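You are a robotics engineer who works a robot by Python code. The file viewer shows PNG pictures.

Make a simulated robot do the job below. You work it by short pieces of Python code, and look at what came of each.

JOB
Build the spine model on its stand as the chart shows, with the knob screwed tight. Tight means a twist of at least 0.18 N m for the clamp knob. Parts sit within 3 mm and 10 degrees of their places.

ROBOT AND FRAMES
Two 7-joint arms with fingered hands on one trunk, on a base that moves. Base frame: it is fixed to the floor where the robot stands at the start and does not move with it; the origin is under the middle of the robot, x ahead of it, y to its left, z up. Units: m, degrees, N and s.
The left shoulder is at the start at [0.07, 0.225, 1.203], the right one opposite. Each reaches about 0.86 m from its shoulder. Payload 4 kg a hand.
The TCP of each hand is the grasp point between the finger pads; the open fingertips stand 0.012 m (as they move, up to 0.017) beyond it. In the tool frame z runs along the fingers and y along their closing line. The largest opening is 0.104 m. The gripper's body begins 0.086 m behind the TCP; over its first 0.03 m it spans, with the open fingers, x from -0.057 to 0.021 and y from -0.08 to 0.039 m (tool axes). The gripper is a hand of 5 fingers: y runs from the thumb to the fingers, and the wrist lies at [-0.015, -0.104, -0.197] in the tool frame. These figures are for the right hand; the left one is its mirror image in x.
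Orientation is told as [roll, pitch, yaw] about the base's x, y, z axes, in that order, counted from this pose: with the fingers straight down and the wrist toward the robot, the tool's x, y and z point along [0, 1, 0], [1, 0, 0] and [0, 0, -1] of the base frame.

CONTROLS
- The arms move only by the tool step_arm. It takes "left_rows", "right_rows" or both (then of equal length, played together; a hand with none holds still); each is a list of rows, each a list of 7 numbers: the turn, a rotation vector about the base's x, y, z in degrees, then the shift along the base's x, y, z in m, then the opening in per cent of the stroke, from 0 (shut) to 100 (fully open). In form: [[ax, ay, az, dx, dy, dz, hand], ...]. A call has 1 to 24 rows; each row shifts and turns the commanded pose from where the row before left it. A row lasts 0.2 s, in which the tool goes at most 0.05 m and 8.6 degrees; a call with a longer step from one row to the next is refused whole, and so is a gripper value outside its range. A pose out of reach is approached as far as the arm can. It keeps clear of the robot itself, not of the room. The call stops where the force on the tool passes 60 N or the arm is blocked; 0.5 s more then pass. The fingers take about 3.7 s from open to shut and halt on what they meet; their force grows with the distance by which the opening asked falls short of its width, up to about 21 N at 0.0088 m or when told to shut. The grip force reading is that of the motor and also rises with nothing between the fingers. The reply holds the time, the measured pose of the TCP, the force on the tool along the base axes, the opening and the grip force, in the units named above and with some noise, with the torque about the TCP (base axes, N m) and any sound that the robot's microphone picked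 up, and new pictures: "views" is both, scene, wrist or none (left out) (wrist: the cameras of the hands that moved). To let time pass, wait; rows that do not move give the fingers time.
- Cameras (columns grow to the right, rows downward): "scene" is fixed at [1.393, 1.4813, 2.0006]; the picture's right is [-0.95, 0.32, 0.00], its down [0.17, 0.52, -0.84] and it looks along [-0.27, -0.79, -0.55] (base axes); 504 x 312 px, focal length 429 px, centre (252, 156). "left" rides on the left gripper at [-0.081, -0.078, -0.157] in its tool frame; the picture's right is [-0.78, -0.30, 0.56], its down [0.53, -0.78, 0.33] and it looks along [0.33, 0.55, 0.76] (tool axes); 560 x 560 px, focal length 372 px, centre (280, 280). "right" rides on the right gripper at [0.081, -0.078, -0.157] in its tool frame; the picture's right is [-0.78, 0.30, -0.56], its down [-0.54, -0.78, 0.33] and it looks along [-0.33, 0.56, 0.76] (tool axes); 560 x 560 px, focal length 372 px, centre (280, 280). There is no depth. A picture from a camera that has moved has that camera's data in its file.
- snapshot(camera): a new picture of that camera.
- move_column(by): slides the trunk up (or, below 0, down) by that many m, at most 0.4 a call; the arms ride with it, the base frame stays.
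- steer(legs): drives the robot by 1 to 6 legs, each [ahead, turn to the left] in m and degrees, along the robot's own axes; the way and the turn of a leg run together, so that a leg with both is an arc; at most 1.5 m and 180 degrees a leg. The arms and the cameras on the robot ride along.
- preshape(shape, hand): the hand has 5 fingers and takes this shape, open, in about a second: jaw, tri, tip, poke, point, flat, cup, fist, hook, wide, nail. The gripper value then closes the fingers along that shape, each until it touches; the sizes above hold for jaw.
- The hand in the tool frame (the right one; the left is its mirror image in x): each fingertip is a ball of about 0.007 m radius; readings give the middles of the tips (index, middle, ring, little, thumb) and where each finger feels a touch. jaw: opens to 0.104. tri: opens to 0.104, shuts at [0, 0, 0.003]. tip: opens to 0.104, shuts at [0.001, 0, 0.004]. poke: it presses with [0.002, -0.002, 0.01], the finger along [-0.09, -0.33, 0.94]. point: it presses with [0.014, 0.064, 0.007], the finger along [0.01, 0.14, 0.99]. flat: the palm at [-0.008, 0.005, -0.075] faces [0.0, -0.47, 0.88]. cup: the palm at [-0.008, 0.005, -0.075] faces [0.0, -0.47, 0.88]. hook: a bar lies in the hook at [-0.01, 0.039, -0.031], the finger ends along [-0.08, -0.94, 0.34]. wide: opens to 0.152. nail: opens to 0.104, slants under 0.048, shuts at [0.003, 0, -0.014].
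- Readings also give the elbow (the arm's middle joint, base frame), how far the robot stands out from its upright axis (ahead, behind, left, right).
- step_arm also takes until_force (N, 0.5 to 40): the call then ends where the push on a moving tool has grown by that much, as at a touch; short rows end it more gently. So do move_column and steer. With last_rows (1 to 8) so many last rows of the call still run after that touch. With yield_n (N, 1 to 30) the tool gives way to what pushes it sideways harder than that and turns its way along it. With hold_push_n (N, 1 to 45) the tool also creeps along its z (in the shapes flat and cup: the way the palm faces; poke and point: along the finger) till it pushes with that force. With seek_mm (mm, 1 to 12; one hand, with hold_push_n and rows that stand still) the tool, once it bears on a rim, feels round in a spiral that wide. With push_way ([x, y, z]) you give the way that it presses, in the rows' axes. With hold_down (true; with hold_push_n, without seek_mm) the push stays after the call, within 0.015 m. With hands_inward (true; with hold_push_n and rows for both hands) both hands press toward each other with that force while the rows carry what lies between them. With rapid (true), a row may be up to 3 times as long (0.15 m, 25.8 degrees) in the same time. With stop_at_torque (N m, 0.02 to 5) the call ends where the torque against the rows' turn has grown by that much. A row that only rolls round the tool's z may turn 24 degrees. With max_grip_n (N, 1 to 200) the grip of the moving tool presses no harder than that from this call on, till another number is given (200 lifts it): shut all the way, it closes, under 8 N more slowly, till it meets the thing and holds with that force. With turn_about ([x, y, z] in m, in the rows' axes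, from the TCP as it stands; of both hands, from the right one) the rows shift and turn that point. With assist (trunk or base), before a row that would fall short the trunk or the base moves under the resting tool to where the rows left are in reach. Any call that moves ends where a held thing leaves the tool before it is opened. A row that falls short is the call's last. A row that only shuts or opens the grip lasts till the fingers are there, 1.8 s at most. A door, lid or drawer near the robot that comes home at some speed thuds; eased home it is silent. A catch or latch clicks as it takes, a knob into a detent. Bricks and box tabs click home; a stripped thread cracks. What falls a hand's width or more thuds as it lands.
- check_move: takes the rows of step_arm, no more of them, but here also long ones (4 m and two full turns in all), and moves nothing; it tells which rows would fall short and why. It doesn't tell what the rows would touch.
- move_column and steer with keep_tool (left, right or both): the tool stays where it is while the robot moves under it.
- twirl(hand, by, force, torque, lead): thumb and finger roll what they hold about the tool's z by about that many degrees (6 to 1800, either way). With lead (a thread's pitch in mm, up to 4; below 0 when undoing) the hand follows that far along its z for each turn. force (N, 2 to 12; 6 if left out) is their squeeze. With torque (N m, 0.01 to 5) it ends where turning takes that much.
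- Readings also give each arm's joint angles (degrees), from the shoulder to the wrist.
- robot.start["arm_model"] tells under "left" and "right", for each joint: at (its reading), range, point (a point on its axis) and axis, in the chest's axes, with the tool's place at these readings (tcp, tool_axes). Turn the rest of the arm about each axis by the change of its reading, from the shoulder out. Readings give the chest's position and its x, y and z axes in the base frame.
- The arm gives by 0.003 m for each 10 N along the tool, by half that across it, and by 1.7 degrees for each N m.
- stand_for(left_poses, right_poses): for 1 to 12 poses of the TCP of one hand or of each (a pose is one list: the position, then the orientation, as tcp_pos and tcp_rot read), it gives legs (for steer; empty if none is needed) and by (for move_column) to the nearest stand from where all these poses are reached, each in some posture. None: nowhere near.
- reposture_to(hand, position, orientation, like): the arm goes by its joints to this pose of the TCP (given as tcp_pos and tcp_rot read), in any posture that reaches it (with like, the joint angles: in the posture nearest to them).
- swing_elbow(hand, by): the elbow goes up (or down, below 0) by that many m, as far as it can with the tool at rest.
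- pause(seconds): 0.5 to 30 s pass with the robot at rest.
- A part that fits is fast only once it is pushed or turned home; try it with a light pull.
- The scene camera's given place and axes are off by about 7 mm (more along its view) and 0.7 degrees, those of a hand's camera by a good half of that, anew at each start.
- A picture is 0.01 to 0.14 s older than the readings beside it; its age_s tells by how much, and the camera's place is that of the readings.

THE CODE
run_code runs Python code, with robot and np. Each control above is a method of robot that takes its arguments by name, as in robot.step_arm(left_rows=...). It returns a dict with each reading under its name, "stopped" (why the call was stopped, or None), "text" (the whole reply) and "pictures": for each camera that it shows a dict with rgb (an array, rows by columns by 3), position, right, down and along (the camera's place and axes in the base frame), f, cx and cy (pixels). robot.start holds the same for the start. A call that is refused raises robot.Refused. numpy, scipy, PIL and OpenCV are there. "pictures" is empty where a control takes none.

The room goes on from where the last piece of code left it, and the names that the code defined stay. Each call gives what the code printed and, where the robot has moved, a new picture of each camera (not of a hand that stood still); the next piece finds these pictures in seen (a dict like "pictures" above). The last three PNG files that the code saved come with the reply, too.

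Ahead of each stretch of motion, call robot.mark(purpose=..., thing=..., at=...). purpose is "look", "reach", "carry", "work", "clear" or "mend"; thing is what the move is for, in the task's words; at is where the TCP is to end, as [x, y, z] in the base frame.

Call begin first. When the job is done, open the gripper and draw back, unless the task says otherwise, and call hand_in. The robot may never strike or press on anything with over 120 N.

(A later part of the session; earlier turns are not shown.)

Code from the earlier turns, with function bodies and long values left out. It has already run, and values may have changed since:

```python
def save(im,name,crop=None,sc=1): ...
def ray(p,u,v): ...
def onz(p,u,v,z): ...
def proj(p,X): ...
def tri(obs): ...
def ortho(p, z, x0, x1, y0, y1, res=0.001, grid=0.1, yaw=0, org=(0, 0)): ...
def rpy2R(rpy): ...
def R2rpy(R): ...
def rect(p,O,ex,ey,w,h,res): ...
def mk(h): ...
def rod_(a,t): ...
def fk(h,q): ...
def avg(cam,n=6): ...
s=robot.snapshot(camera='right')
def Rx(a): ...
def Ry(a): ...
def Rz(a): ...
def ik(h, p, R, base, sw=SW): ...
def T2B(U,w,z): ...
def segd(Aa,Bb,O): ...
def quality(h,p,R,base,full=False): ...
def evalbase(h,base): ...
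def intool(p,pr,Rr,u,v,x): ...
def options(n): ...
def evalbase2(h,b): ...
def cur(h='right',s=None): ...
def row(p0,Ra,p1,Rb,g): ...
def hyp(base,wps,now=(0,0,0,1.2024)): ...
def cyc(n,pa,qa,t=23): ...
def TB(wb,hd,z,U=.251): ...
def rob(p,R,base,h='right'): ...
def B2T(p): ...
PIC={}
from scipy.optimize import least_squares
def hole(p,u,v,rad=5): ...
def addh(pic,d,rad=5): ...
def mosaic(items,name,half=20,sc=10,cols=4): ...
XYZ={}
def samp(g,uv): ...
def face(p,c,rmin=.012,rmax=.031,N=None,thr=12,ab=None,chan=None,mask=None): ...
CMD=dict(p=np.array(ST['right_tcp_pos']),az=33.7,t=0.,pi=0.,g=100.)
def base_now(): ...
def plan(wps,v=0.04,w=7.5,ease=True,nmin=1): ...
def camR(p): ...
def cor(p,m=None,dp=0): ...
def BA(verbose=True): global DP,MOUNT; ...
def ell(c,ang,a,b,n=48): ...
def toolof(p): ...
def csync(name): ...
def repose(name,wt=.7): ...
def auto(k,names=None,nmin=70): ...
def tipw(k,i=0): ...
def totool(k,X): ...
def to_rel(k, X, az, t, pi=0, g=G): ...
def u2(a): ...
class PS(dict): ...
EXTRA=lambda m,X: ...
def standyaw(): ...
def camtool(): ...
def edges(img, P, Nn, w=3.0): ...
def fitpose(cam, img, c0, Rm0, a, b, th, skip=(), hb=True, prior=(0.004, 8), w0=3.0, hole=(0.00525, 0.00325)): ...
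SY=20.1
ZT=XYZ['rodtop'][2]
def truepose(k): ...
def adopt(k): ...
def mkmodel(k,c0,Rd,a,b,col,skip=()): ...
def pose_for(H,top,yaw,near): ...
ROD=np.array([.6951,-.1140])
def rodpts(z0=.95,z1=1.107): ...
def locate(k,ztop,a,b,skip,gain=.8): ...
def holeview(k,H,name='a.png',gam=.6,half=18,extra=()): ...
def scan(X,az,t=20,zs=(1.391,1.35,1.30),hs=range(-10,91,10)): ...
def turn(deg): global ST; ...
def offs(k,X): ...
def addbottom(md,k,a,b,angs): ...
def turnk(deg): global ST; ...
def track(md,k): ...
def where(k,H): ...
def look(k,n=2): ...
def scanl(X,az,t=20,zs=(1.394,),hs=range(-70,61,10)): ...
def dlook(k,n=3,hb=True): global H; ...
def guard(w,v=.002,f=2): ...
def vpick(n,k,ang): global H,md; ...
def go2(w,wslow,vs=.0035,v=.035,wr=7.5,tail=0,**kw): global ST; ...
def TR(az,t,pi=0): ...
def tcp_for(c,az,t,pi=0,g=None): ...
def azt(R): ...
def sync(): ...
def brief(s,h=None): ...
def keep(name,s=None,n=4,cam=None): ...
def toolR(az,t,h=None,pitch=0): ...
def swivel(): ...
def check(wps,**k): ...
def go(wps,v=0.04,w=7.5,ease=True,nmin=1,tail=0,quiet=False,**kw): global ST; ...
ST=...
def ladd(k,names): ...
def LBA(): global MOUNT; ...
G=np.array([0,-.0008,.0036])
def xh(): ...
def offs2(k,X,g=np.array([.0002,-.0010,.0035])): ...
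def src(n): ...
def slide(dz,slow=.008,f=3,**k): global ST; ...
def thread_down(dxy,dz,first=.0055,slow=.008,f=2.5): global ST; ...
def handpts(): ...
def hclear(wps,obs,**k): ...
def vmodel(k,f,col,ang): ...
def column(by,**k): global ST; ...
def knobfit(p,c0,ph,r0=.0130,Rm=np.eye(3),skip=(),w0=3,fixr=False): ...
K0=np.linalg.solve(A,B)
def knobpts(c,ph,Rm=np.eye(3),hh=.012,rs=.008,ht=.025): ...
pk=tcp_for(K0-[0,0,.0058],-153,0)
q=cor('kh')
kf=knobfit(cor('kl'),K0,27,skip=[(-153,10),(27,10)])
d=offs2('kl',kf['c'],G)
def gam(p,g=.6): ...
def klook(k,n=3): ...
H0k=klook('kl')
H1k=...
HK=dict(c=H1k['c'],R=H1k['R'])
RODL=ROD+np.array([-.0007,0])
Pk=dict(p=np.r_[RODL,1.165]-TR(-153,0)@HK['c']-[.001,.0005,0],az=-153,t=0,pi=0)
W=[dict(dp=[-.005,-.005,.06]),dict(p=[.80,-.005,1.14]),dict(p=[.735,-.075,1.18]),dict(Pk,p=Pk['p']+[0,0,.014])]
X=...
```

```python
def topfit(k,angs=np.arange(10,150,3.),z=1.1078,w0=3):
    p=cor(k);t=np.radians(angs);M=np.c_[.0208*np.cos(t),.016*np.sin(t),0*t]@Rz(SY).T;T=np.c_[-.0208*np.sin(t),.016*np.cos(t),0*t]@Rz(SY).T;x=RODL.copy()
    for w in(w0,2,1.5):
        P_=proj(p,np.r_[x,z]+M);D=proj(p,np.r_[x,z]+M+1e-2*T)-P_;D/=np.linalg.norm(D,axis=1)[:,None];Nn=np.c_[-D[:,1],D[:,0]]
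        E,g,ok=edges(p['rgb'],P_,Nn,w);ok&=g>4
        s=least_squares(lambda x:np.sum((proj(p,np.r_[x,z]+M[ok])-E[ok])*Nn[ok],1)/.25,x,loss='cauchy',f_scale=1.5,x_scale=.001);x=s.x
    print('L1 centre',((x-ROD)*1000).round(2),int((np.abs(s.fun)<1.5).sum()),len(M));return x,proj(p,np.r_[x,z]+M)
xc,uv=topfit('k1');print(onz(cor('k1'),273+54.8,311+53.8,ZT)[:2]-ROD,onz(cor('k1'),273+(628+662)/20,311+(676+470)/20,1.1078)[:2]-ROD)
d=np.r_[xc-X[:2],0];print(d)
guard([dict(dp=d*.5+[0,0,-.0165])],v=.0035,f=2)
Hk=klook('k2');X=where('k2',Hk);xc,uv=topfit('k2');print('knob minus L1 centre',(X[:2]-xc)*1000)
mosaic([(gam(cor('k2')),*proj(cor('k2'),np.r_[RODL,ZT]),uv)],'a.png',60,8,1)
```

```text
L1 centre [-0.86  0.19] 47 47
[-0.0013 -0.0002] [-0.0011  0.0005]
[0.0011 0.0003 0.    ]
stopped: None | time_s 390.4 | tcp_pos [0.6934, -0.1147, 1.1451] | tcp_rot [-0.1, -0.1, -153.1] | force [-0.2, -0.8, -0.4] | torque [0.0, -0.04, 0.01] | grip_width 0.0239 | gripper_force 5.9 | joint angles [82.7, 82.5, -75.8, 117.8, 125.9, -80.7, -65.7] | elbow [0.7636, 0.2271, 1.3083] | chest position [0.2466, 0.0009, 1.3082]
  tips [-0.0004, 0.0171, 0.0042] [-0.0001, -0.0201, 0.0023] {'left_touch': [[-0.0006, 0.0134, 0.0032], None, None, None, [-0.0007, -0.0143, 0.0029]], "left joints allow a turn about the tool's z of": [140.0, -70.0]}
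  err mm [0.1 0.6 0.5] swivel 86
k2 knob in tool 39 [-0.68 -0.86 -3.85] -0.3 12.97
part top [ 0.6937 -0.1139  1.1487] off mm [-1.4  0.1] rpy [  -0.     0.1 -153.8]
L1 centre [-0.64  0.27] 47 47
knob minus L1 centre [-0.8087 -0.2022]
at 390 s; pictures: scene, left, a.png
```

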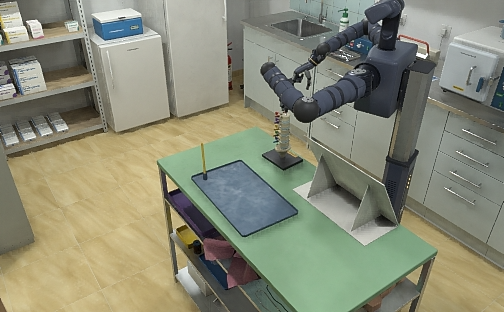

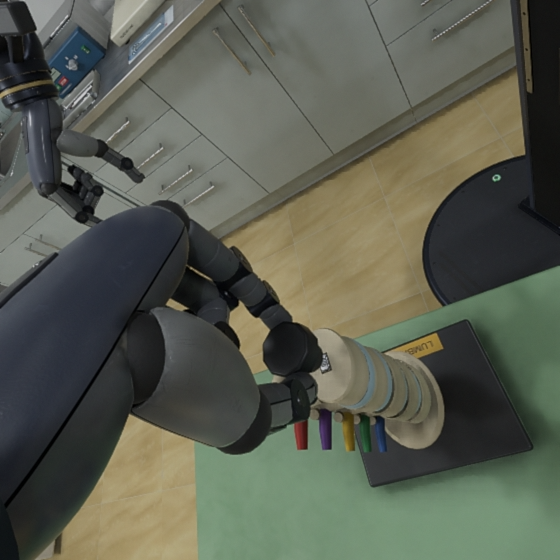

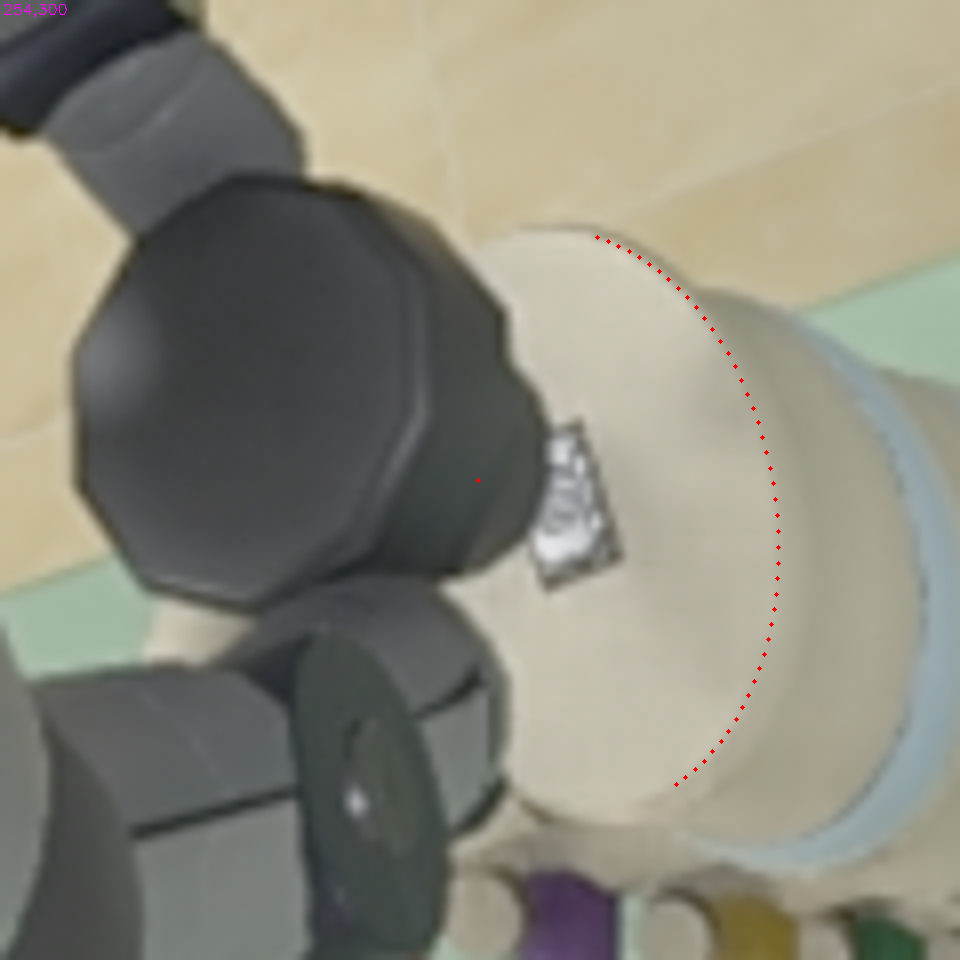

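```python
guard([dict(dp=[.0003,0,-.002]),dict(dp=[0,0,-.0135])],v=.0012,f=2)
Hk=klook('k3');X=where('k3',Hk);xc,uv=topfit('k3');print('knob minus L1 centre',(X[:2]-xc)*1000,'stem bottom',X[2]-.025)
mosaic([Hk['item']],'a.png',60,8,1)
```

```text
stopped: stopped in row 13 (left hand): the force on the tool changed by as much as was asked; the commanded pose now lies on the row's line, as far along as the tool got | time_s 393.5 | tcp_pos [0.6948, -0.1147, 1.1324] | tcp_rot [-0.1, -0.1, -153.1] | force [-0.4, -0.2, 0.6] | torque [0.0, 0.02, 0.04] | grip_width 0.0241 | gripper_force 5.9 | joint angles [81.1, 82.7, -76.5, 117.9, 125.0, -79.2, -66.9] | elbow [0.7604, 0.2296, 1.3042] | chest position [0.2464, 0.0008, 1.3082]
  tips [-0.0004, 0.0171, 0.0042] [0.001, -0.0199, 0.0022] {'left_touch': [[-0.0016, 0.013, 0.0033], None, None, None, [0.0, -0.0152, 0.0025]], "left joints allow a turn about the tool's z of": [140.0, -70.0]}
  err mm [1.2 0.6 3.3] swivel 87
k3 knob in tool 45 [-0.4  -0.55 -3.85] 0.2 12.99
part top [ 0.6945 -0.1143  1.1361] off mm [-0.6 -0.3] rpy [  -0.1    0.  -153.3]
L1 centre [-1.26 -0.02] 20 47
knob minus L1 centre [ 0.6748 -0.2819] stem bottom 1.1111098668591062
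at 393 s; pictures: scene, left, a.png
```

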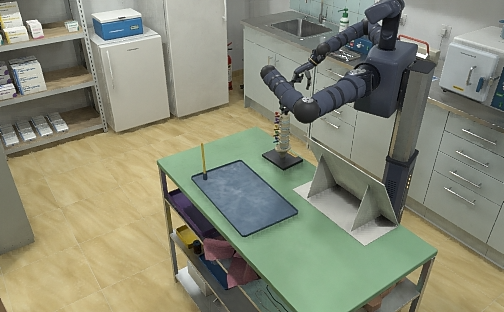

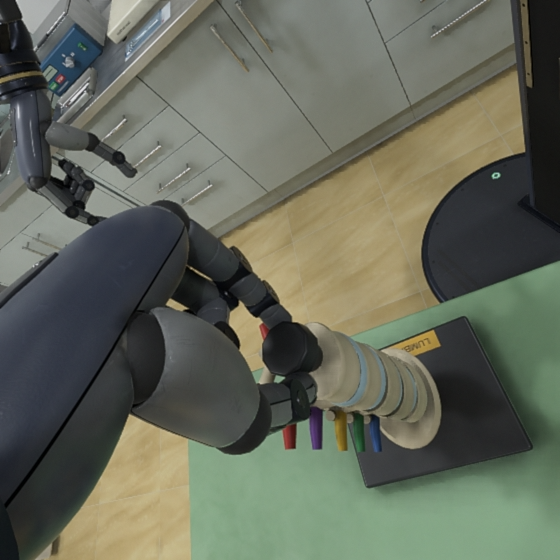

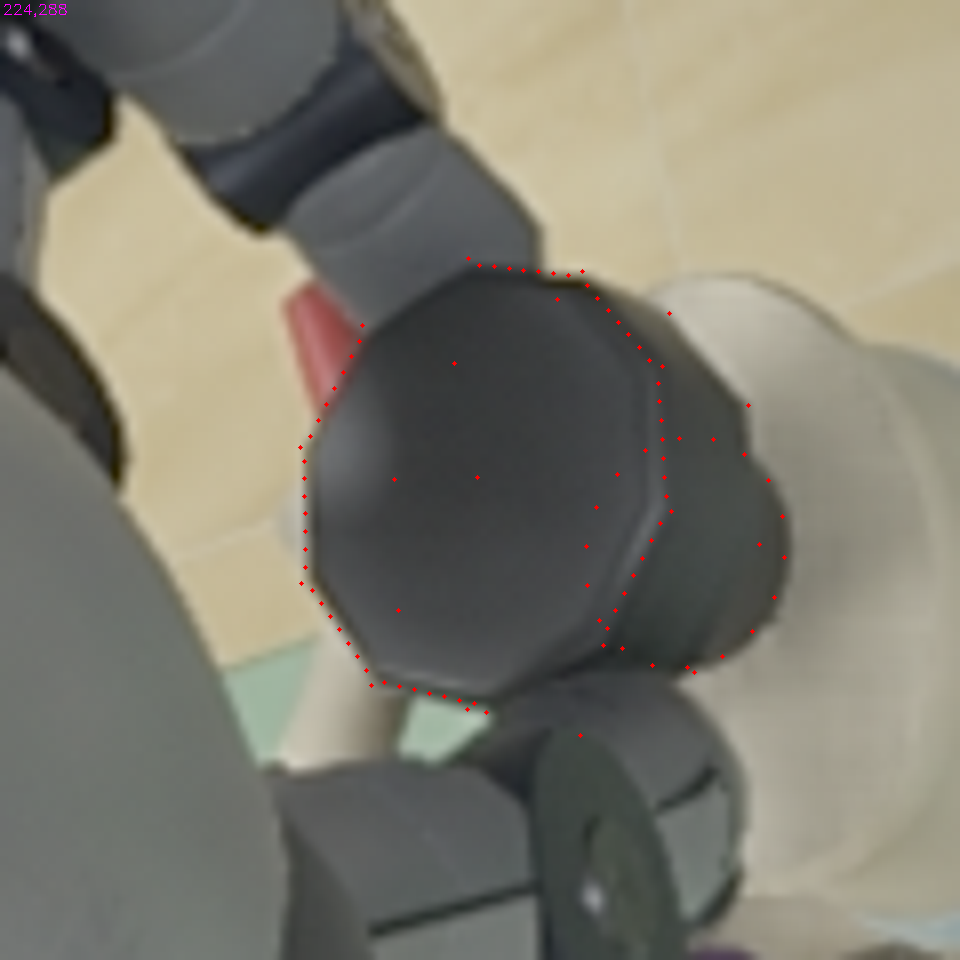

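```python
robot.mark(purpose='work',thing='clamp knob',at=[float(RODL[0]),float(RODL[1]),1.129])
ST=robot.twirl(hand='left',by=360,force=6,lead=1.0);print(ST['text'][:900]);brief(ST)
def kmeas(k):
    keep(k,n=3);repose(k);cam=dict(camtool(),rgb=PIC[k]['rgb'])
    f=max((knobfit(cam,HK['c'],ph,Rm=HK['R'],skip=[(0,19),(180,19)],w0=w) for ph in(-12,0,12) for w in(2,4)),key=lambda f:f['n'])
    p=cor(k);o,dd=ray(p,*f['cuv']);s=((KAX-o[:2])@dd[:2])/(dd[:2]@dd[:2]);X=o+s*dd
    print(k,f['n'],'in tool',(f['c']*1000).round(2),'ph',round(f['ph'],1),'r',round(f['r']*1000,2),'top on axis',X);return (gam(cam),*f['cuv'],f['uv'])
KAX=X[:2].copy()
mosaic([kmeas('k4')],'a.png',60,8,1)
```

```text
time_s: 415.9
left_tcp_pos: [0.6936, -0.1141, 1.1314]
left_tcp_rot: [-0.1, -0.1, -153.1]
left_force: [-0.5, -0.1, -0.5]
left_torque: [0.0, -0.06, 0.02]
left_grip_width: 0.0321
left_gripper_force: 0.1
left_shape: tip
left_fingertips: [[-0.0013, 0.022, 0.0048], [0.0089, -0.0033, -0.0515], [0.0251, -0.0062, -0.0585], [0.0362, -0.0073, -0.0645], [0.0013, -0.0253, 0.0032]]
left_joint angles: [81.0, 82.8, -76.5, 118.0, 125.0, -79.2, -67.0]
left_elbow: [0.7627, 0.2274, 1.3028]
right_tcp_pos: [0.476, -0.4417, 1.0739]
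right_tcp_rot: [10.1, -0.5, -23.0]
right_force: [0.2, -0.7, 0.0]
right_torque: [0.0, -0.03, 0.02]
right_grip_width: 0.0593
right_gripper_force: 0.0
right_shape: tip
right_fingertips: [[0.0001, 0.0356, 0.0043], [-0.009, -0.004, -0.0466], [-0.0248, -0.0076, -0.0546], [-0.0363, -0.0085, -0.0624], [0.0008, -0.0377, 0.0032]]
right_joint angles: [99.9, 47.3, -110.3, 118.8, 64.8, -42.9, 57
stopped: None | time_s 415.9 | tcp_pos [0.6936, -0.1141, 1.1314] | tcp_rot [-0.1, -0.1, -153.1] | force [-0.5, -0.1, -0.5] | torque [0.0, -0.06, 0.02] | grip_width 0.0321 | gripper_force 0.1 | joint angles [81.0, 82.8, -76.5, 118.0, 125.0, -79.2, -67.0] | elbow [0.7627, 0.2274, 1.3028] | chest position [0.2466, 0.0008, 1.3082]
  tips [-0.0013, 0.022, 0.0048] [0.0013, -0.0253, 0.0032] {'fingers rolled': 358.0, 'strokes': 11}
k4 45 in tool [-0.11 -0.17 -3.85] ph -18.5 r 12.94 top on axis [ 0.6938 -0.1141  1.1353]
at 416 s; pictures: scene, left, a.png
```

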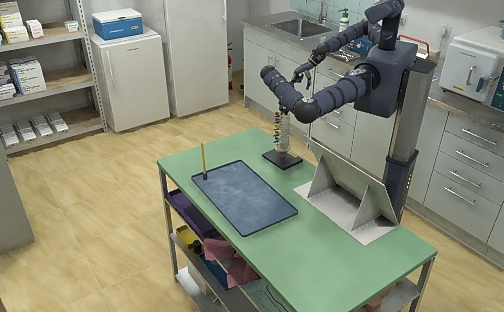

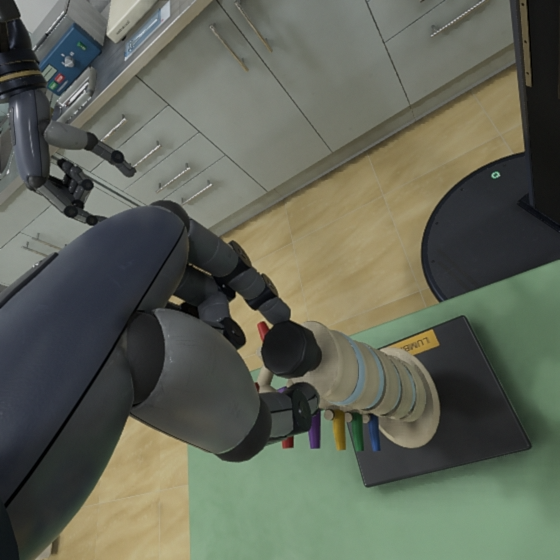

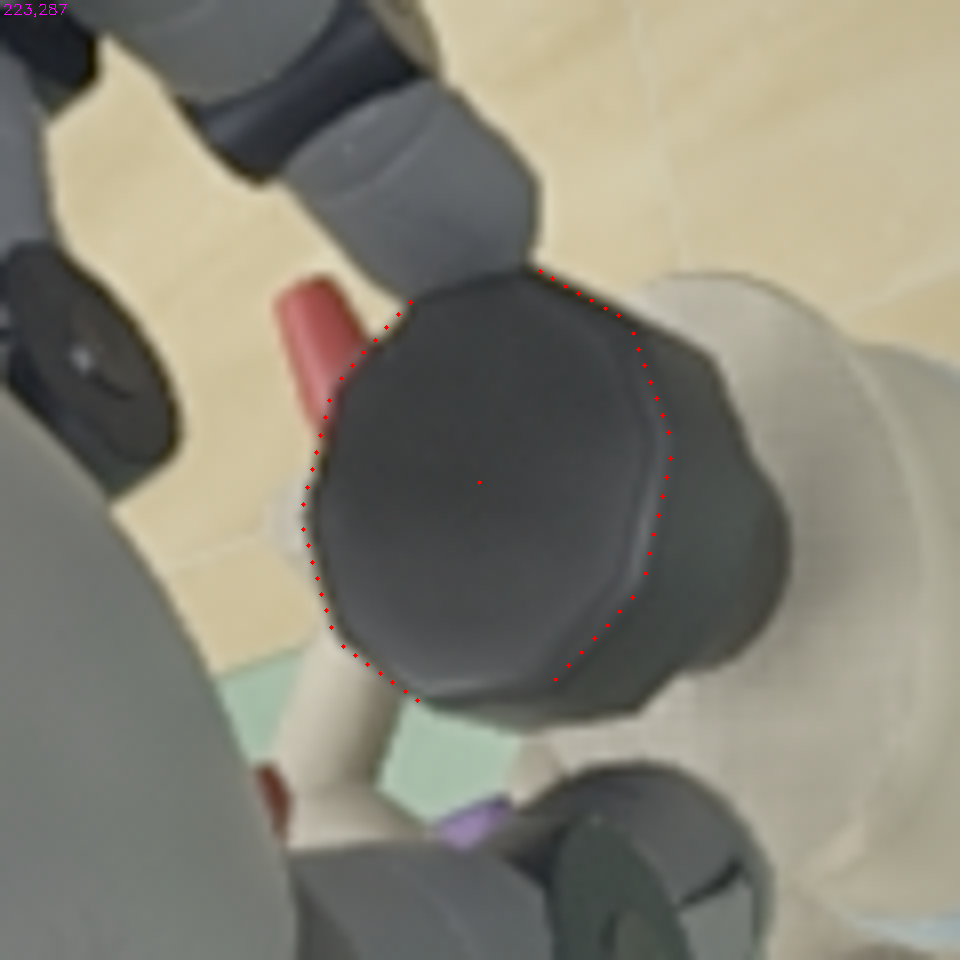

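```python
print(ST['text'][-400:])
ST=robot.twirl(hand='left',by=900,force=6,lead=1.1,torque=0.1);print(ST['text'][:200],'...',ST['text'][-500:]);brief(ST)
mosaic([kmeas('k5')],'a.png',60,8,1)
```

```text
]
right_joint angles: [99.9, 47.3, -110.3, 118.8, 64.8, -42.9, 57.3]
right_elbow: [0.0667, -0.5184, 1.3402]
trunk travel left (down, up): [-0.804, 0.136]
robot x, y, heading: [0.2446, -0.0018, -53.0]
stands out: [0.552, 0.27, 0.618, 0.527]
chest position: [0.2466, 0.0008, 1.3082]
chest axes: [[0.603, -0.7978, -0.0001], [0.7978, 0.603, 0.0], [0.0001, -0.0001, 1.0]]
fingers rolled: 358.0
strokes: 11
time_s: 475.4
left_tcp_pos: [0.6942, -0.1149, 1.1317]
left_tcp_rot: [0.0, -0.2, -153.9]
left_force: [0.0, -0.5, -0.7]
left_torque: [-0.03, 0.02, -0.02]
left_grip_width: 0.043
left_gripper_force: 0.0
l ... -0.0624], [0.0008, -0.0377, 0.0032]]
right_joint angles: [99.9, 47.3, -110.3, 118.8, 64.8, -42.9, 57.3]
right_elbow: [0.0667, -0.5184, 1.3402]
trunk travel left (down, up): [-0.804, 0.136]
robot x, y, heading: [0.2446, -0.0018, -53.0]
stands out: [0.552, 0.27, 0.618, 0.527]
chest position: [0.2467, 0.0008, 1.3082]
chest axes: [[0.603, -0.7978, -0.0001], [0.7978, 0.603, -0.0001], [0.0001, -0.0001, 1.0]]
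fingers rolled: 882.0
strokes: 24
stopped: the twist at the wrist rose to the torque asked for
stopped: the twist at the wrist rose to the torque asked for | time_s 475.4 | tcp_pos [0.6942, -0.1149, 1.1317] | tcp_rot [0.0, -0.2, -153.9] | force [0.0, -0.5, -0.7] | torque [-0.03, 0.02, -0.02] | grip_width 0.043 | gripper_force 0.0 | joint angles [80.1, 82.4, -75.5, 117.7, 125.0, -79.7, -67.5] | elbow [0.7646, 0.2254, 1.3015] | chest position [0.2467, 0.0008, 1.3082]
  tips [0.0003, 0.0286, 0.0039] [-0.0005, -0.0302, 0.003] {'fingers rolled': 882.0, 'strokes': 24}
k5 47 in tool [-1.94 -1.79 -3.85] ph 6.2 r 12.33 top on axis [ 0.6943 -0.1142  1.1341]
at 475 s; pictures: scene, left, a.png
```

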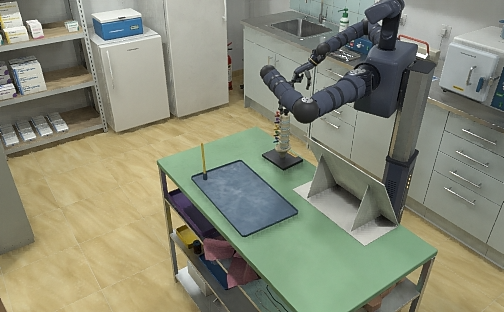

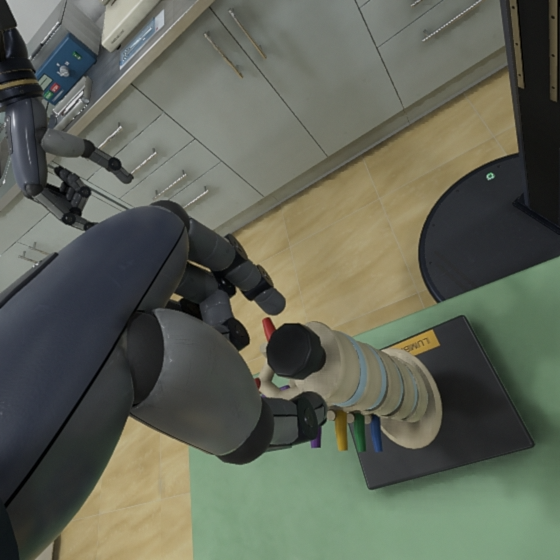

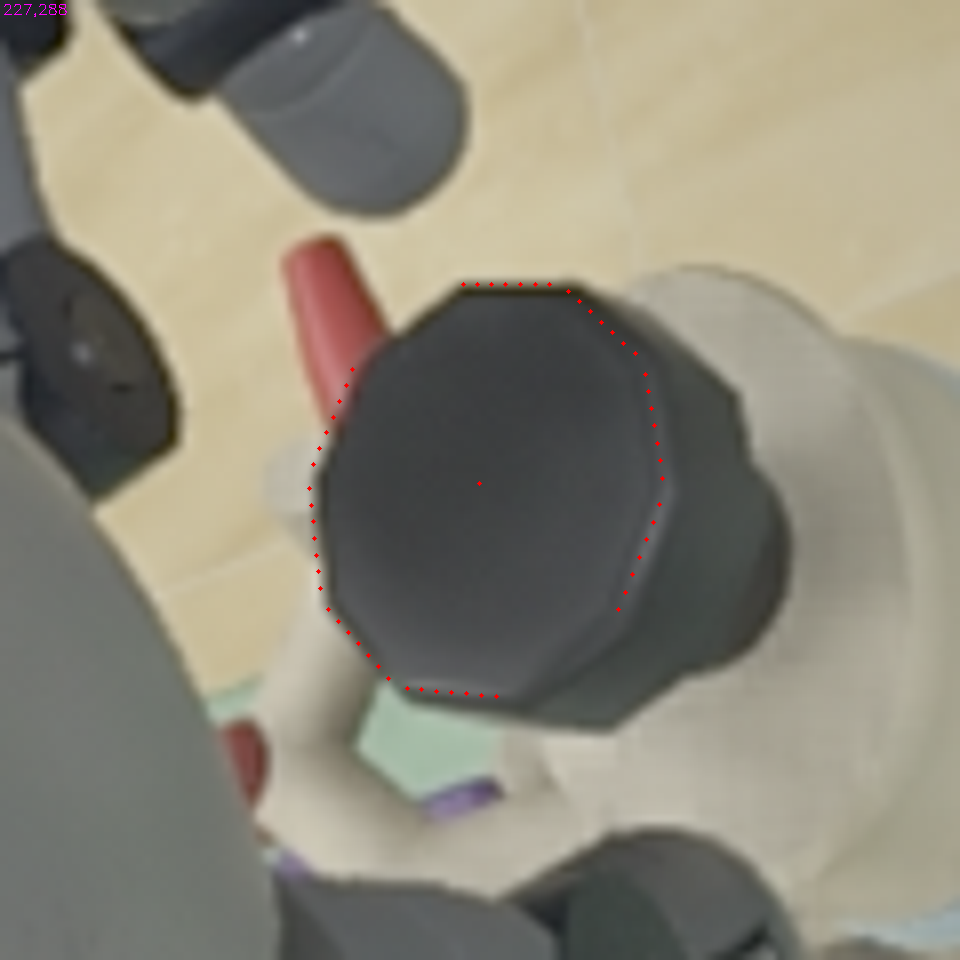

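```python
sync();CMD.update(t=0,pi=0,g=41);print(CMD)
go([dict(dp=[0,0,-.0018],g=33)],v=.001,ease=False,quiet=True)
go([dict(g=0)],tail=2,max_grip_n=200)
it0=kmeas('k6');az0=ST['left_tcp_rot'][2]
ST=robot.step_arm(left_rows=[[0,0,-1.5,0,0,0,0]]*16,stop_at_torque=0.25);brief(ST);sync()
it1=kmeas('k7');print('turned',ST['left_tcp_rot'][2]-az0)
s=robot.snapshot('left');print([k for k in s.keys()]);print([robot.snapshot('left').get('left_torque') for i in range(5)])
mosaic([it0,it1],'a.png',60,5,2)
```

```text
{'p': array([ 0.6942, -0.1149,  1.1317]), 'az': np.float64(-153.9), 't': 0, 'pi': 0, 'g': 41}
stopped: None | time_s 478.4 | tcp_pos [0.6926, -0.1137, 1.131] | tcp_rot [0.1, -0.2, -153.9] | force [0.6, -0.5, -0.3] | torque [-0.03, 0.0, -0.02] | grip_width 0.0197 | gripper_force 21.0 | joint angles [79.8, 82.5, -75.6, 117.9, 124.8, -79.3, -67.7] | elbow [0.7646, 0.2254, 1.3015] | chest position [0.2457, 0.0004, 1.3084]
  tips [0.0002, 0.0159, 0.0045] [0.0005, -0.0183, 0.0029] {'left_mean force': [0.12, -0.18, 0.05], 'left_touch': [[-0.0004, 0.0122, 0.0041], None, None, None, [-0.0008, -0.0152, 0.0021]], 'right_mean force': [-0.09, -0.11, -0.09], "left joints allow a turn about the tool's z of": [140.0, -70.0]}
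  err mm [-1.6  1.2  1.1] swivel 86
k6 49 in tool [-0.38 -1.64 -3.85] ph -29.4 r 12.88 top on axis [ 0.6935 -0.114   1.133 ]
stopped: None | time_s 483.5 | tcp_pos [0.6932, -0.1149, 1.1303] | tcp_rot [0.1, -0.3, -177.7] | force [-1.8, -1.9, 0.5] | torque [-0.03, 0.02, 0.19] | grip_width 0.0188 | gripper_force 20.8 | joint angles [79.3, 74.4, -74.3, 112.2, 126.6, -93.1, -84.2] | elbow [0.783, 0.1856, 1.2923] | chest position [0.2456, 0.0001, 1.3088]
  tips [-0.0022, 0.0169, 0.0032] [-0.0022, -0.0193, 0.0033] {'left_touch': [[-0.0017, 0.0133, 0.0057], None, None, None, [-0.0025, -0.014, 0.0033]], "left joints allow a turn about the tool's z of": [120.0, -100.0]}
k7 44 in tool [-1.79 -1.   -3.85] ph -27.1 r 12.72 top on axis [ 0.694  -0.1138  1.1331]
turned -23.799999999999983
Traceback (most recent call last):
  File "code135", line 7, in <module>
    s=robot.snapshot('left');print([k for k in s.keys()]);print([robot.snapshot('left').get('left_torque') for i in range(5)])
TypeError: Robot.__getattr__.<locals>.call() takes 0 positional arguments but 1 was given
at 484 s; pictures: scene, left
```

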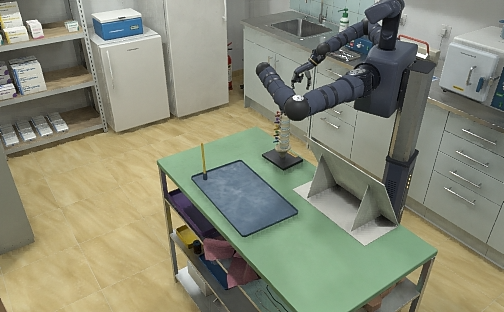

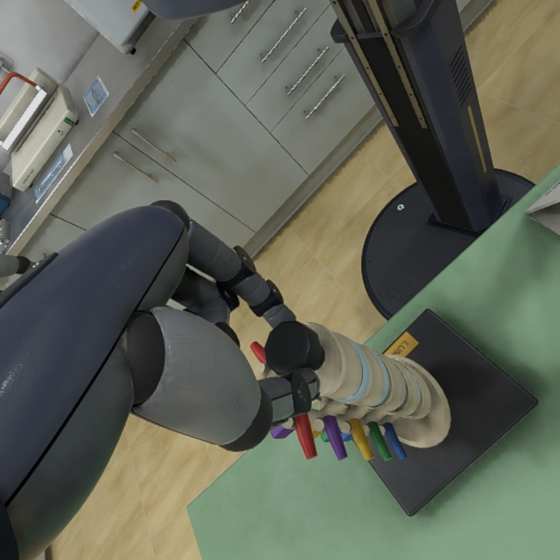

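```python
PL=np.array([XYZ[n] for n in('plateFL','plateFR','plateNR','plateNL')]);print(PL)
mosaic([(gam(cor(k)),440,400,proj(cor(k),PL)) for k in('k3','k6','k7')],'a.png',120,2,3)
s=robot.snapshot(camera='left');print([k for k in s.keys()]);print([robot.snapshot(camera='left').get('left_torque') for i in range(5)])
def platefit(k,x0=(0,0,0)):
    p=cor(k);cc=PL.mean(0);M=[];T=[]
    for i in range(4):
        a,b=PL[i]-cc,PL[(i+1)%4]-cc
        for s in np.linspace(.08,.92,30): M.append(a+(b-a)*s);T.append(b-a)
    M=np.array(M);T=np.array(T);x=np.array(x0,float);PR=lambda x,M:proj(p,cc+np.r_[x[:2],0]+M@Rz(x[2]).T)
    for w in(6,4,2):
        P_=PR(x,M);D=PR(x,M+1e-3*T)-P_;D/=np.linalg.norm(D,axis=1)[:,None];Nn=np.c_[-D[:,1],D[:,0]]
        E,g,ok=edges(p['rgb'],P_,Nn,w);ok&=g>12
        a=np.array([samp(p['rgb'][...,c],E+3*Nn) for c in range(3)]);b=np.array([samp(p['rgb'][...,c],E-3*Nn) for c in range(3)]);ok&=(np.maximum(a[1]-a[0],b[1]-b[0])>10)&(np.minimum(a[1],b[1])<60)
        s=least_squares(lambda x:np.sum((PR(x,M[ok])-E[ok])*Nn[ok],1)/.5,x,loss='soft_l1',x_scale=[.001,.001,1]);x=s.x
    print(k,'plate shift mm',(x[:2]*1000).round(1),'turn',x[2].round(2),ok.sum());return x
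for k in('r3_','k1','k3','k5','k6','k7'): platefit(k)
mosaic([it0,it1],'b.png',60,5,2)
```

```text
[[ 0.6423 -0.0948  0.8776]
 [ 0.6737 -0.1809  0.8775]
 [ 0.6558 -0.187   0.8776]
 [ 0.6243 -0.1014  0.8776]]
['stopped', 'text', 'taken', 'pictures']
[None, None, None, None, None]
r3_ plate shift mm [0. 0.] turn 0.0 0
k1 plate shift mm [0. 0.] turn 0.0 0
k3 plate shift mm [0. 0.] turn 0.0 0
k5 plate shift mm [0. 0.] turn 0.0 0
k6 plate shift mm [0. 0.] turn 0.0 0
k7 plate shift mm [0. 0.] turn 0.0 0
at 484 s; pictures: a.png, b.png
```

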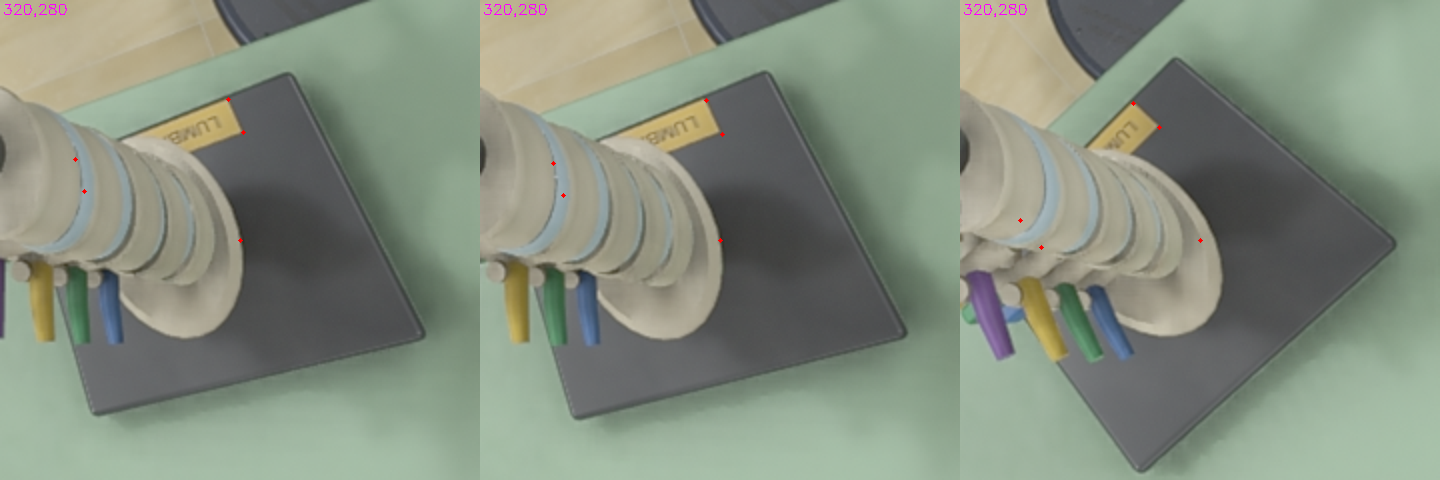

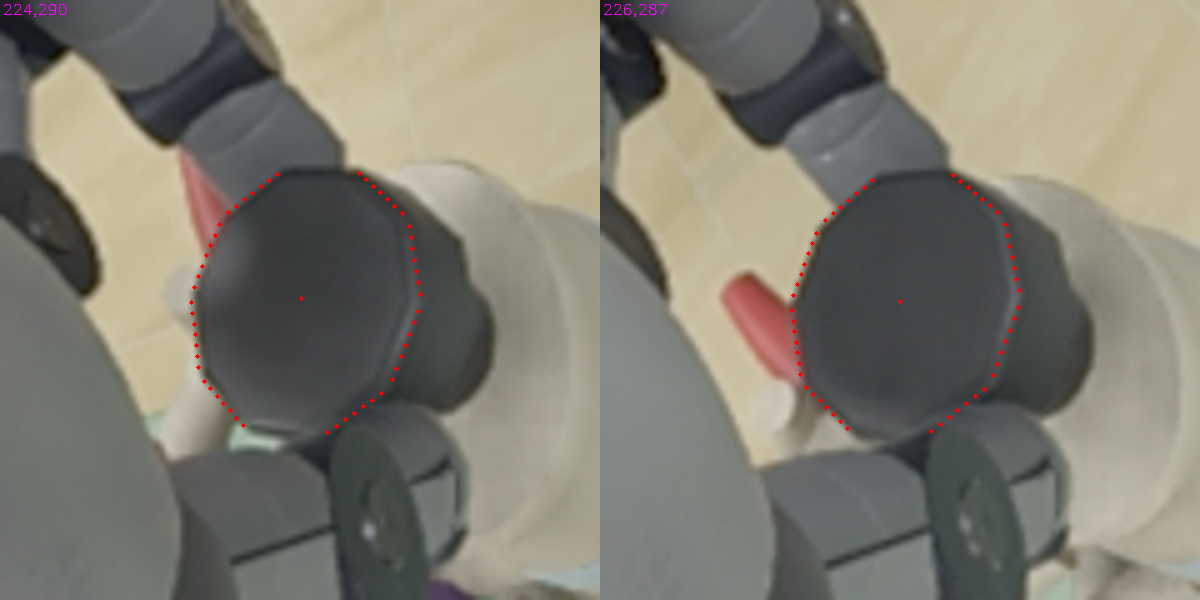

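```python
az0=ST['left_tcp_rot'][2]
ST=robot.step_arm(left_rows=[[0,0,-1.5,-.00004,-.00003,0,0]]*12,stop_at_torque=0.10);brief(ST);sync()
it1=kmeas('k8');print('turned',(ST['left_tcp_rot'][2]-az0+180)%360-180)
mosaic([(gam(cor('k8')),380,390,proj(cor('k8'),PL))],'a.png',140,3,1)
```

```text
stopped: None | time_s 486.2 | tcp_pos [0.6928, -0.115, 1.1304] | tcp_rot [0.4, -0.1, 164.4] | force [-4.2, -1.7, -0.1] | torque [0.03, 0.04, 0.21] | grip_width 0.0187 | gripper_force 21.1 | joint angles [80.9, 68.8, -75.7, 109.8, 126.1, -102.2, -96.0] | elbow [0.7885, 0.1518, 1.2932] | chest position [0.2451, 0.0001, 1.309]
  tips [-0.0022, 0.0169, 0.0032] [-0.0022, -0.0193, 0.0033] {'left_touch': [[-0.002, 0.0134, 0.0043], None, None, None, [-0.0016, -0.0143, 0.0031]], "left joints allow a turn about the tool's z of": [100.0, -110.0]}
k8 46 in tool [-1.63 -0.81 -3.85] ph -23.0 r 12.28 top on axis [ 0.6944 -0.1141  1.1342]
turned -17.899999999999977
at 486 s; pictures: scene, left, a.png
```

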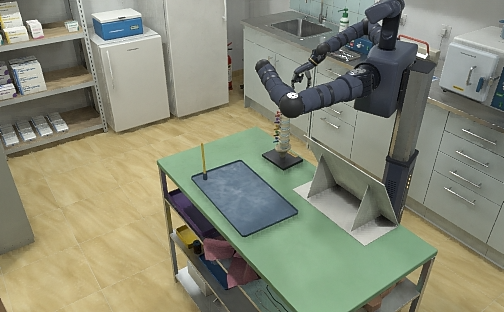

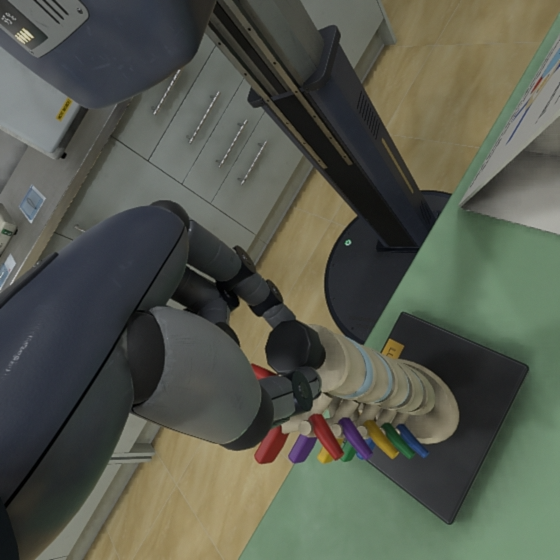

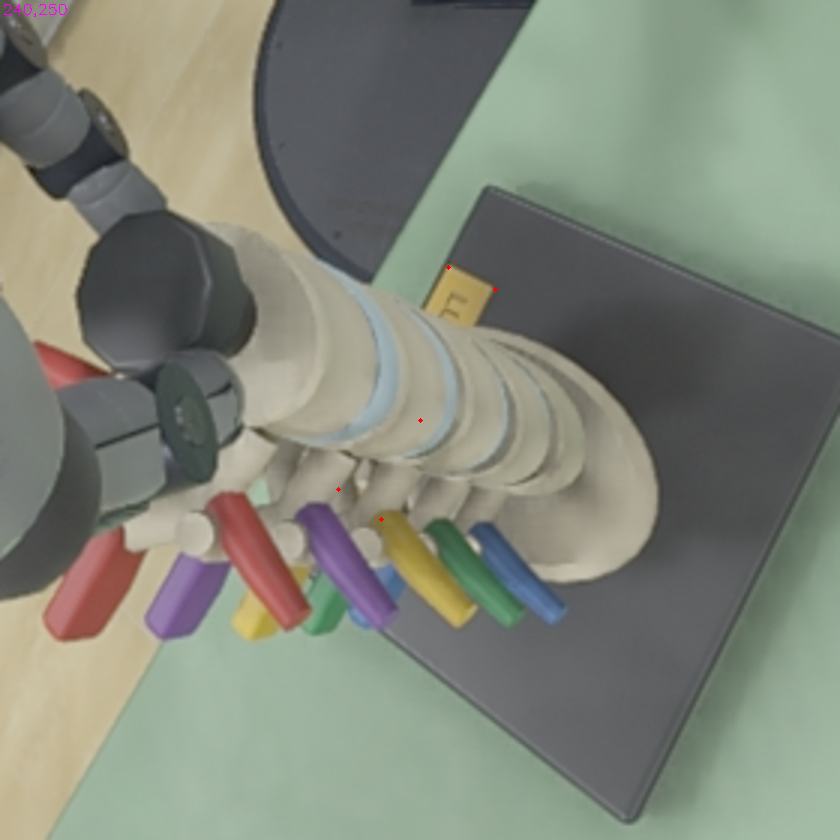

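```python
az0=ST['left_tcp_rot'][2]
ST=robot.step_arm(left_rows=[[0,0,-1.5,-.00015,-.00005,0,0]]*5+[[0,0,-1.5,0,0,0,0]]*9,stop_at_torque=0.08);brief(ST);sync()
it1=kmeas('k9');print('turned',(ST['left_tcp_rot'][2]-az0+180)%360-180);print(ST['text'][-300:])
mosaic([(gam(cor('k9')),380,390,proj(cor('k9'),PL))],'a.png',140,3,1);mosaic([it1],'b.png',60,5,1)
```

```text
stopped: None | time_s 489.1 | tcp_pos [0.6934, -0.1143, 1.1316] | tcp_rot [0.3, -0.1, 143.6] | force [-3.4, -1.2, -0.2] | torque [-0.01, 0.03, 0.19] | grip_width 0.0194 | gripper_force 21.1 | joint angles [80.7, 62.8, -75.2, 109.1, 123.5, -112.4, -108.5] | elbow [0.7954, 0.1178, 1.286] | chest position [0.2454, 0.0006, 1.309]
  tips [-0.0022, 0.0169, 0.0032] [-0.0018, -0.0182, 0.0026] {'left_touch': [[-0.0022, 0.0126, 0.0048], None, None, None, [-0.0024, -0.0138, 0.0029]], "left joints allow a turn about the tool's z of": [80.0, -140.0]}
k9 45 in tool [-2.33 -0.58 -3.85] ph 12.2 r 13.03 top on axis [ 0.6944 -0.1134  1.134 ]
turned -20.80000000000001
n about the tool's z of: [80.0, -140.0]
trunk travel left (down, up): [-0.804, 0.136]
robot x, y, heading: [0.2446, -0.0018, -53.0]
stands out: [0.551, 0.27, 0.582, 0.527]
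chest position: [0.2454, 0.0006, 1.309]
chest axes: [[0.603, -0.7977, 0.0002], [0.7977, 0.603, 0.0003], [-0.0004, -0.0001, 1.0]]
at 489 s; pictures: scene, left, a.png, b.png
```

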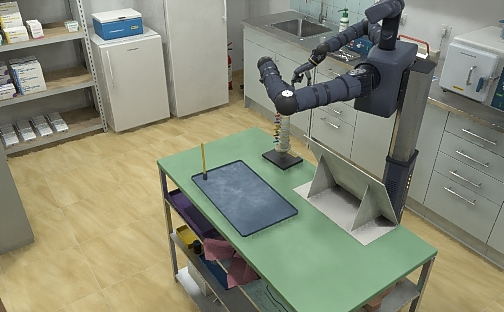

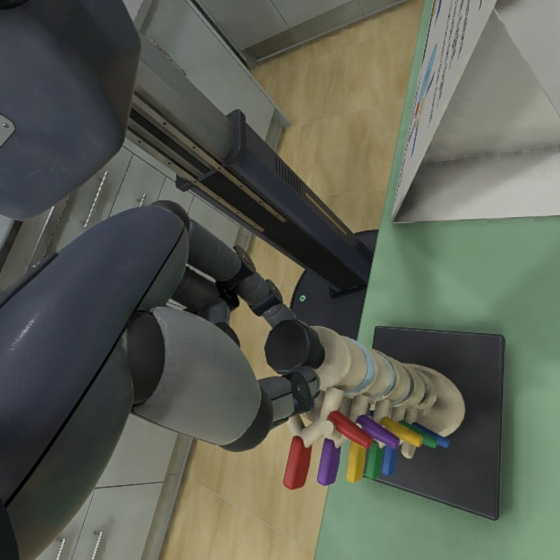

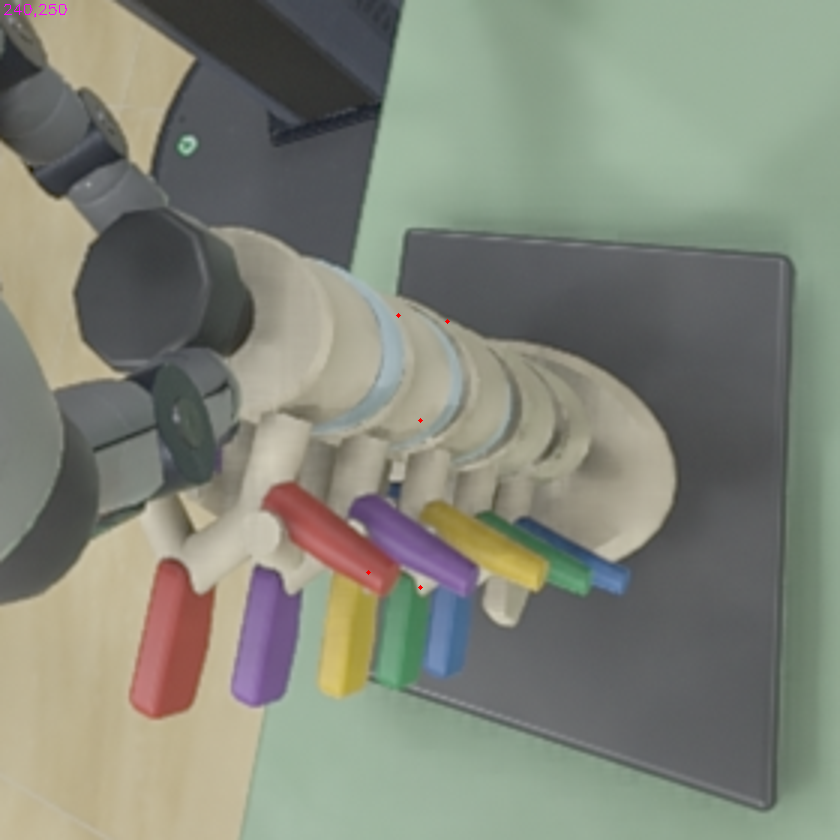

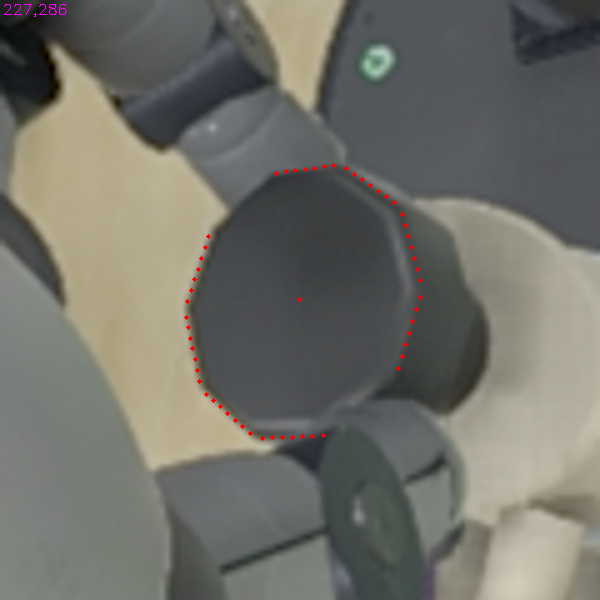

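```python
cs={'k3':[(320+291/2,280+71/2),(320+426/2,280+337/2),(320+94/2,280+417/2)],'k7':[(320+(1175-960)/2,280+56/2),(320+(1398-960)/2,280+244/2),(320+(1141-960)/2,280+474/2)],
'k8':[(240+490/3,250+184/3),(529.5,367.5),(240+633/3,250+826/3)],'k9':[(240+405/3,250+228/3),(240+796/3,250+255/3),(240+774/3,250+812/3)]}
for k,v in cs.items():
    Q=np.array([onz(cor(k),*u,.876) for u in v]);print(k,Q[:,:2].round(4).tolist(),np.degrees(np.arctan2(*(Q[1]-Q[0])[[1,0]])).round(1),(np.degrees(np.arctan2(*(Q[2]-Q[1])[[1,0]]))+90).round(1))
mosaic([(gam(PIC[k]),290,348) for k in('k6','k7','k8','k9')],'a.png',50,6,2)
```

```text
k3 [[0.6108, -0.0705], [0.7312, -0.0271], [0.7858, -0.1749]] 19.8 20.3
k7 [[0.6105, -0.0703], [0.7318, -0.028], [0.784, -0.176]] 19.2 19.4
k8 [[0.6115, -0.0688], [0.7324, -0.028], [0.784, -0.1759]] 18.7 19.3
k9 [[0.6107, -0.0699], [0.7337, -0.0264], [0.7853, -0.1769]] 19.5 18.9
at 489 s; pictures: a.png
```

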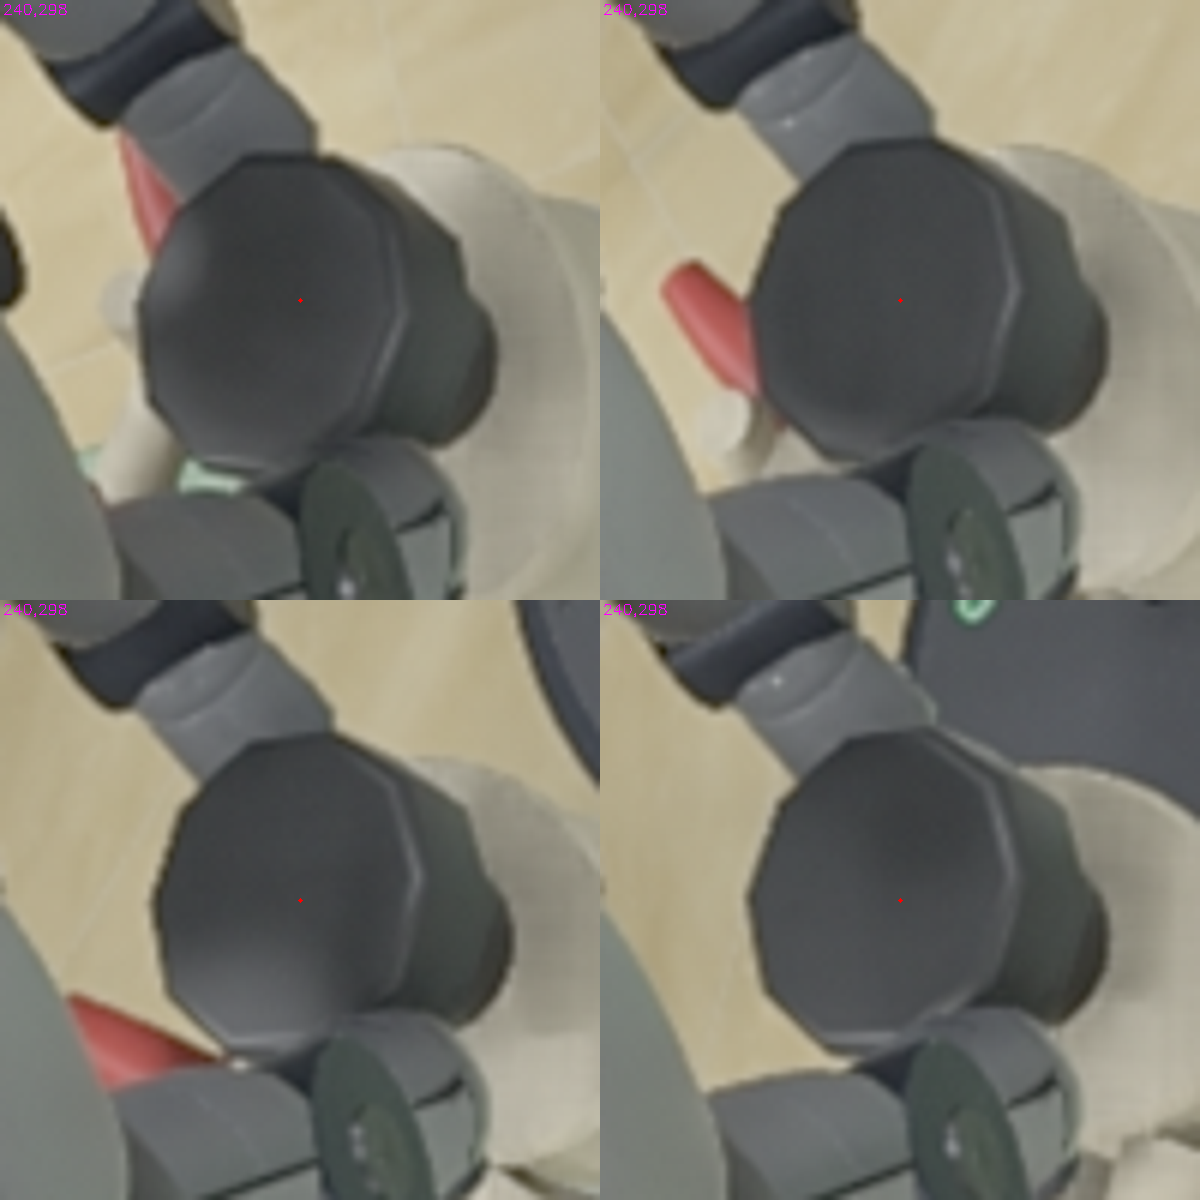

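```python
print(robot.check_move(left_rows=[[0,0,0,0,0,0,0]])['text'])
T=[];Fm=[]
for i in range(6):
    ST=robot.pause(seconds=.5);T.append(ST['left_torque']);Fm.append(ST.get('left_mean force',ST['left_force']))
print(np.array(T),np.mean(T,0),np.array(Fm));print(ST['text'][:420])
```

```text
every row is in reach
left fingertips at the last pose, as now bent (base frame): [[0.681, -0.103, 1.126], [0.69, -0.123, 1.189], [0.682, -0.138, 1.195], [0.676, -0.148, 1.201], [0.709, -0.125, 1.128]]
[[0.02 0.03 0.19]
 [0.05 0.06 0.22]
 [0.03 0.06 0.16]
 [0.06 0.11 0.15]
 [0.05 0.08 0.16]
 [0.07 0.1  0.21]] [0.0467 0.0733 0.1817] [[-3.65  0.    0.37]
 [-2.64 -0.34 -0.03]
 [-2.97  0.12  0.37]
 [-2.68  0.26 -0.11]
 [-2.2   0.35 -0.2 ]
 [-2.86  0.22 -0.06]]
time_s: 492.2
left_tcp_pos: [0.6934, -0.1141, 1.1316]
left_tcp_rot: [0.2, 0.0, 143.2]
left_force: [-2.6, 0.4, -1.0]
left_mean force: [-2.86, 0.22, -0.06]
left_torque: [0.07, 0.1, 0.21]
left_grip_width: 0.0194
left_gripper_force: 21.0
left_shape: tip
left_fingertips: [[-0.0022, 0.0169, 0.0032], [0.0082, -0.0025, -0.0591], [0.0247, -0.0041, -0.0655], [0.0367, -0.0056, -0.0707], [-0.001, -0.0181, 0.0012]]
left_touch: [[
at 492 s; pictures: scene
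```

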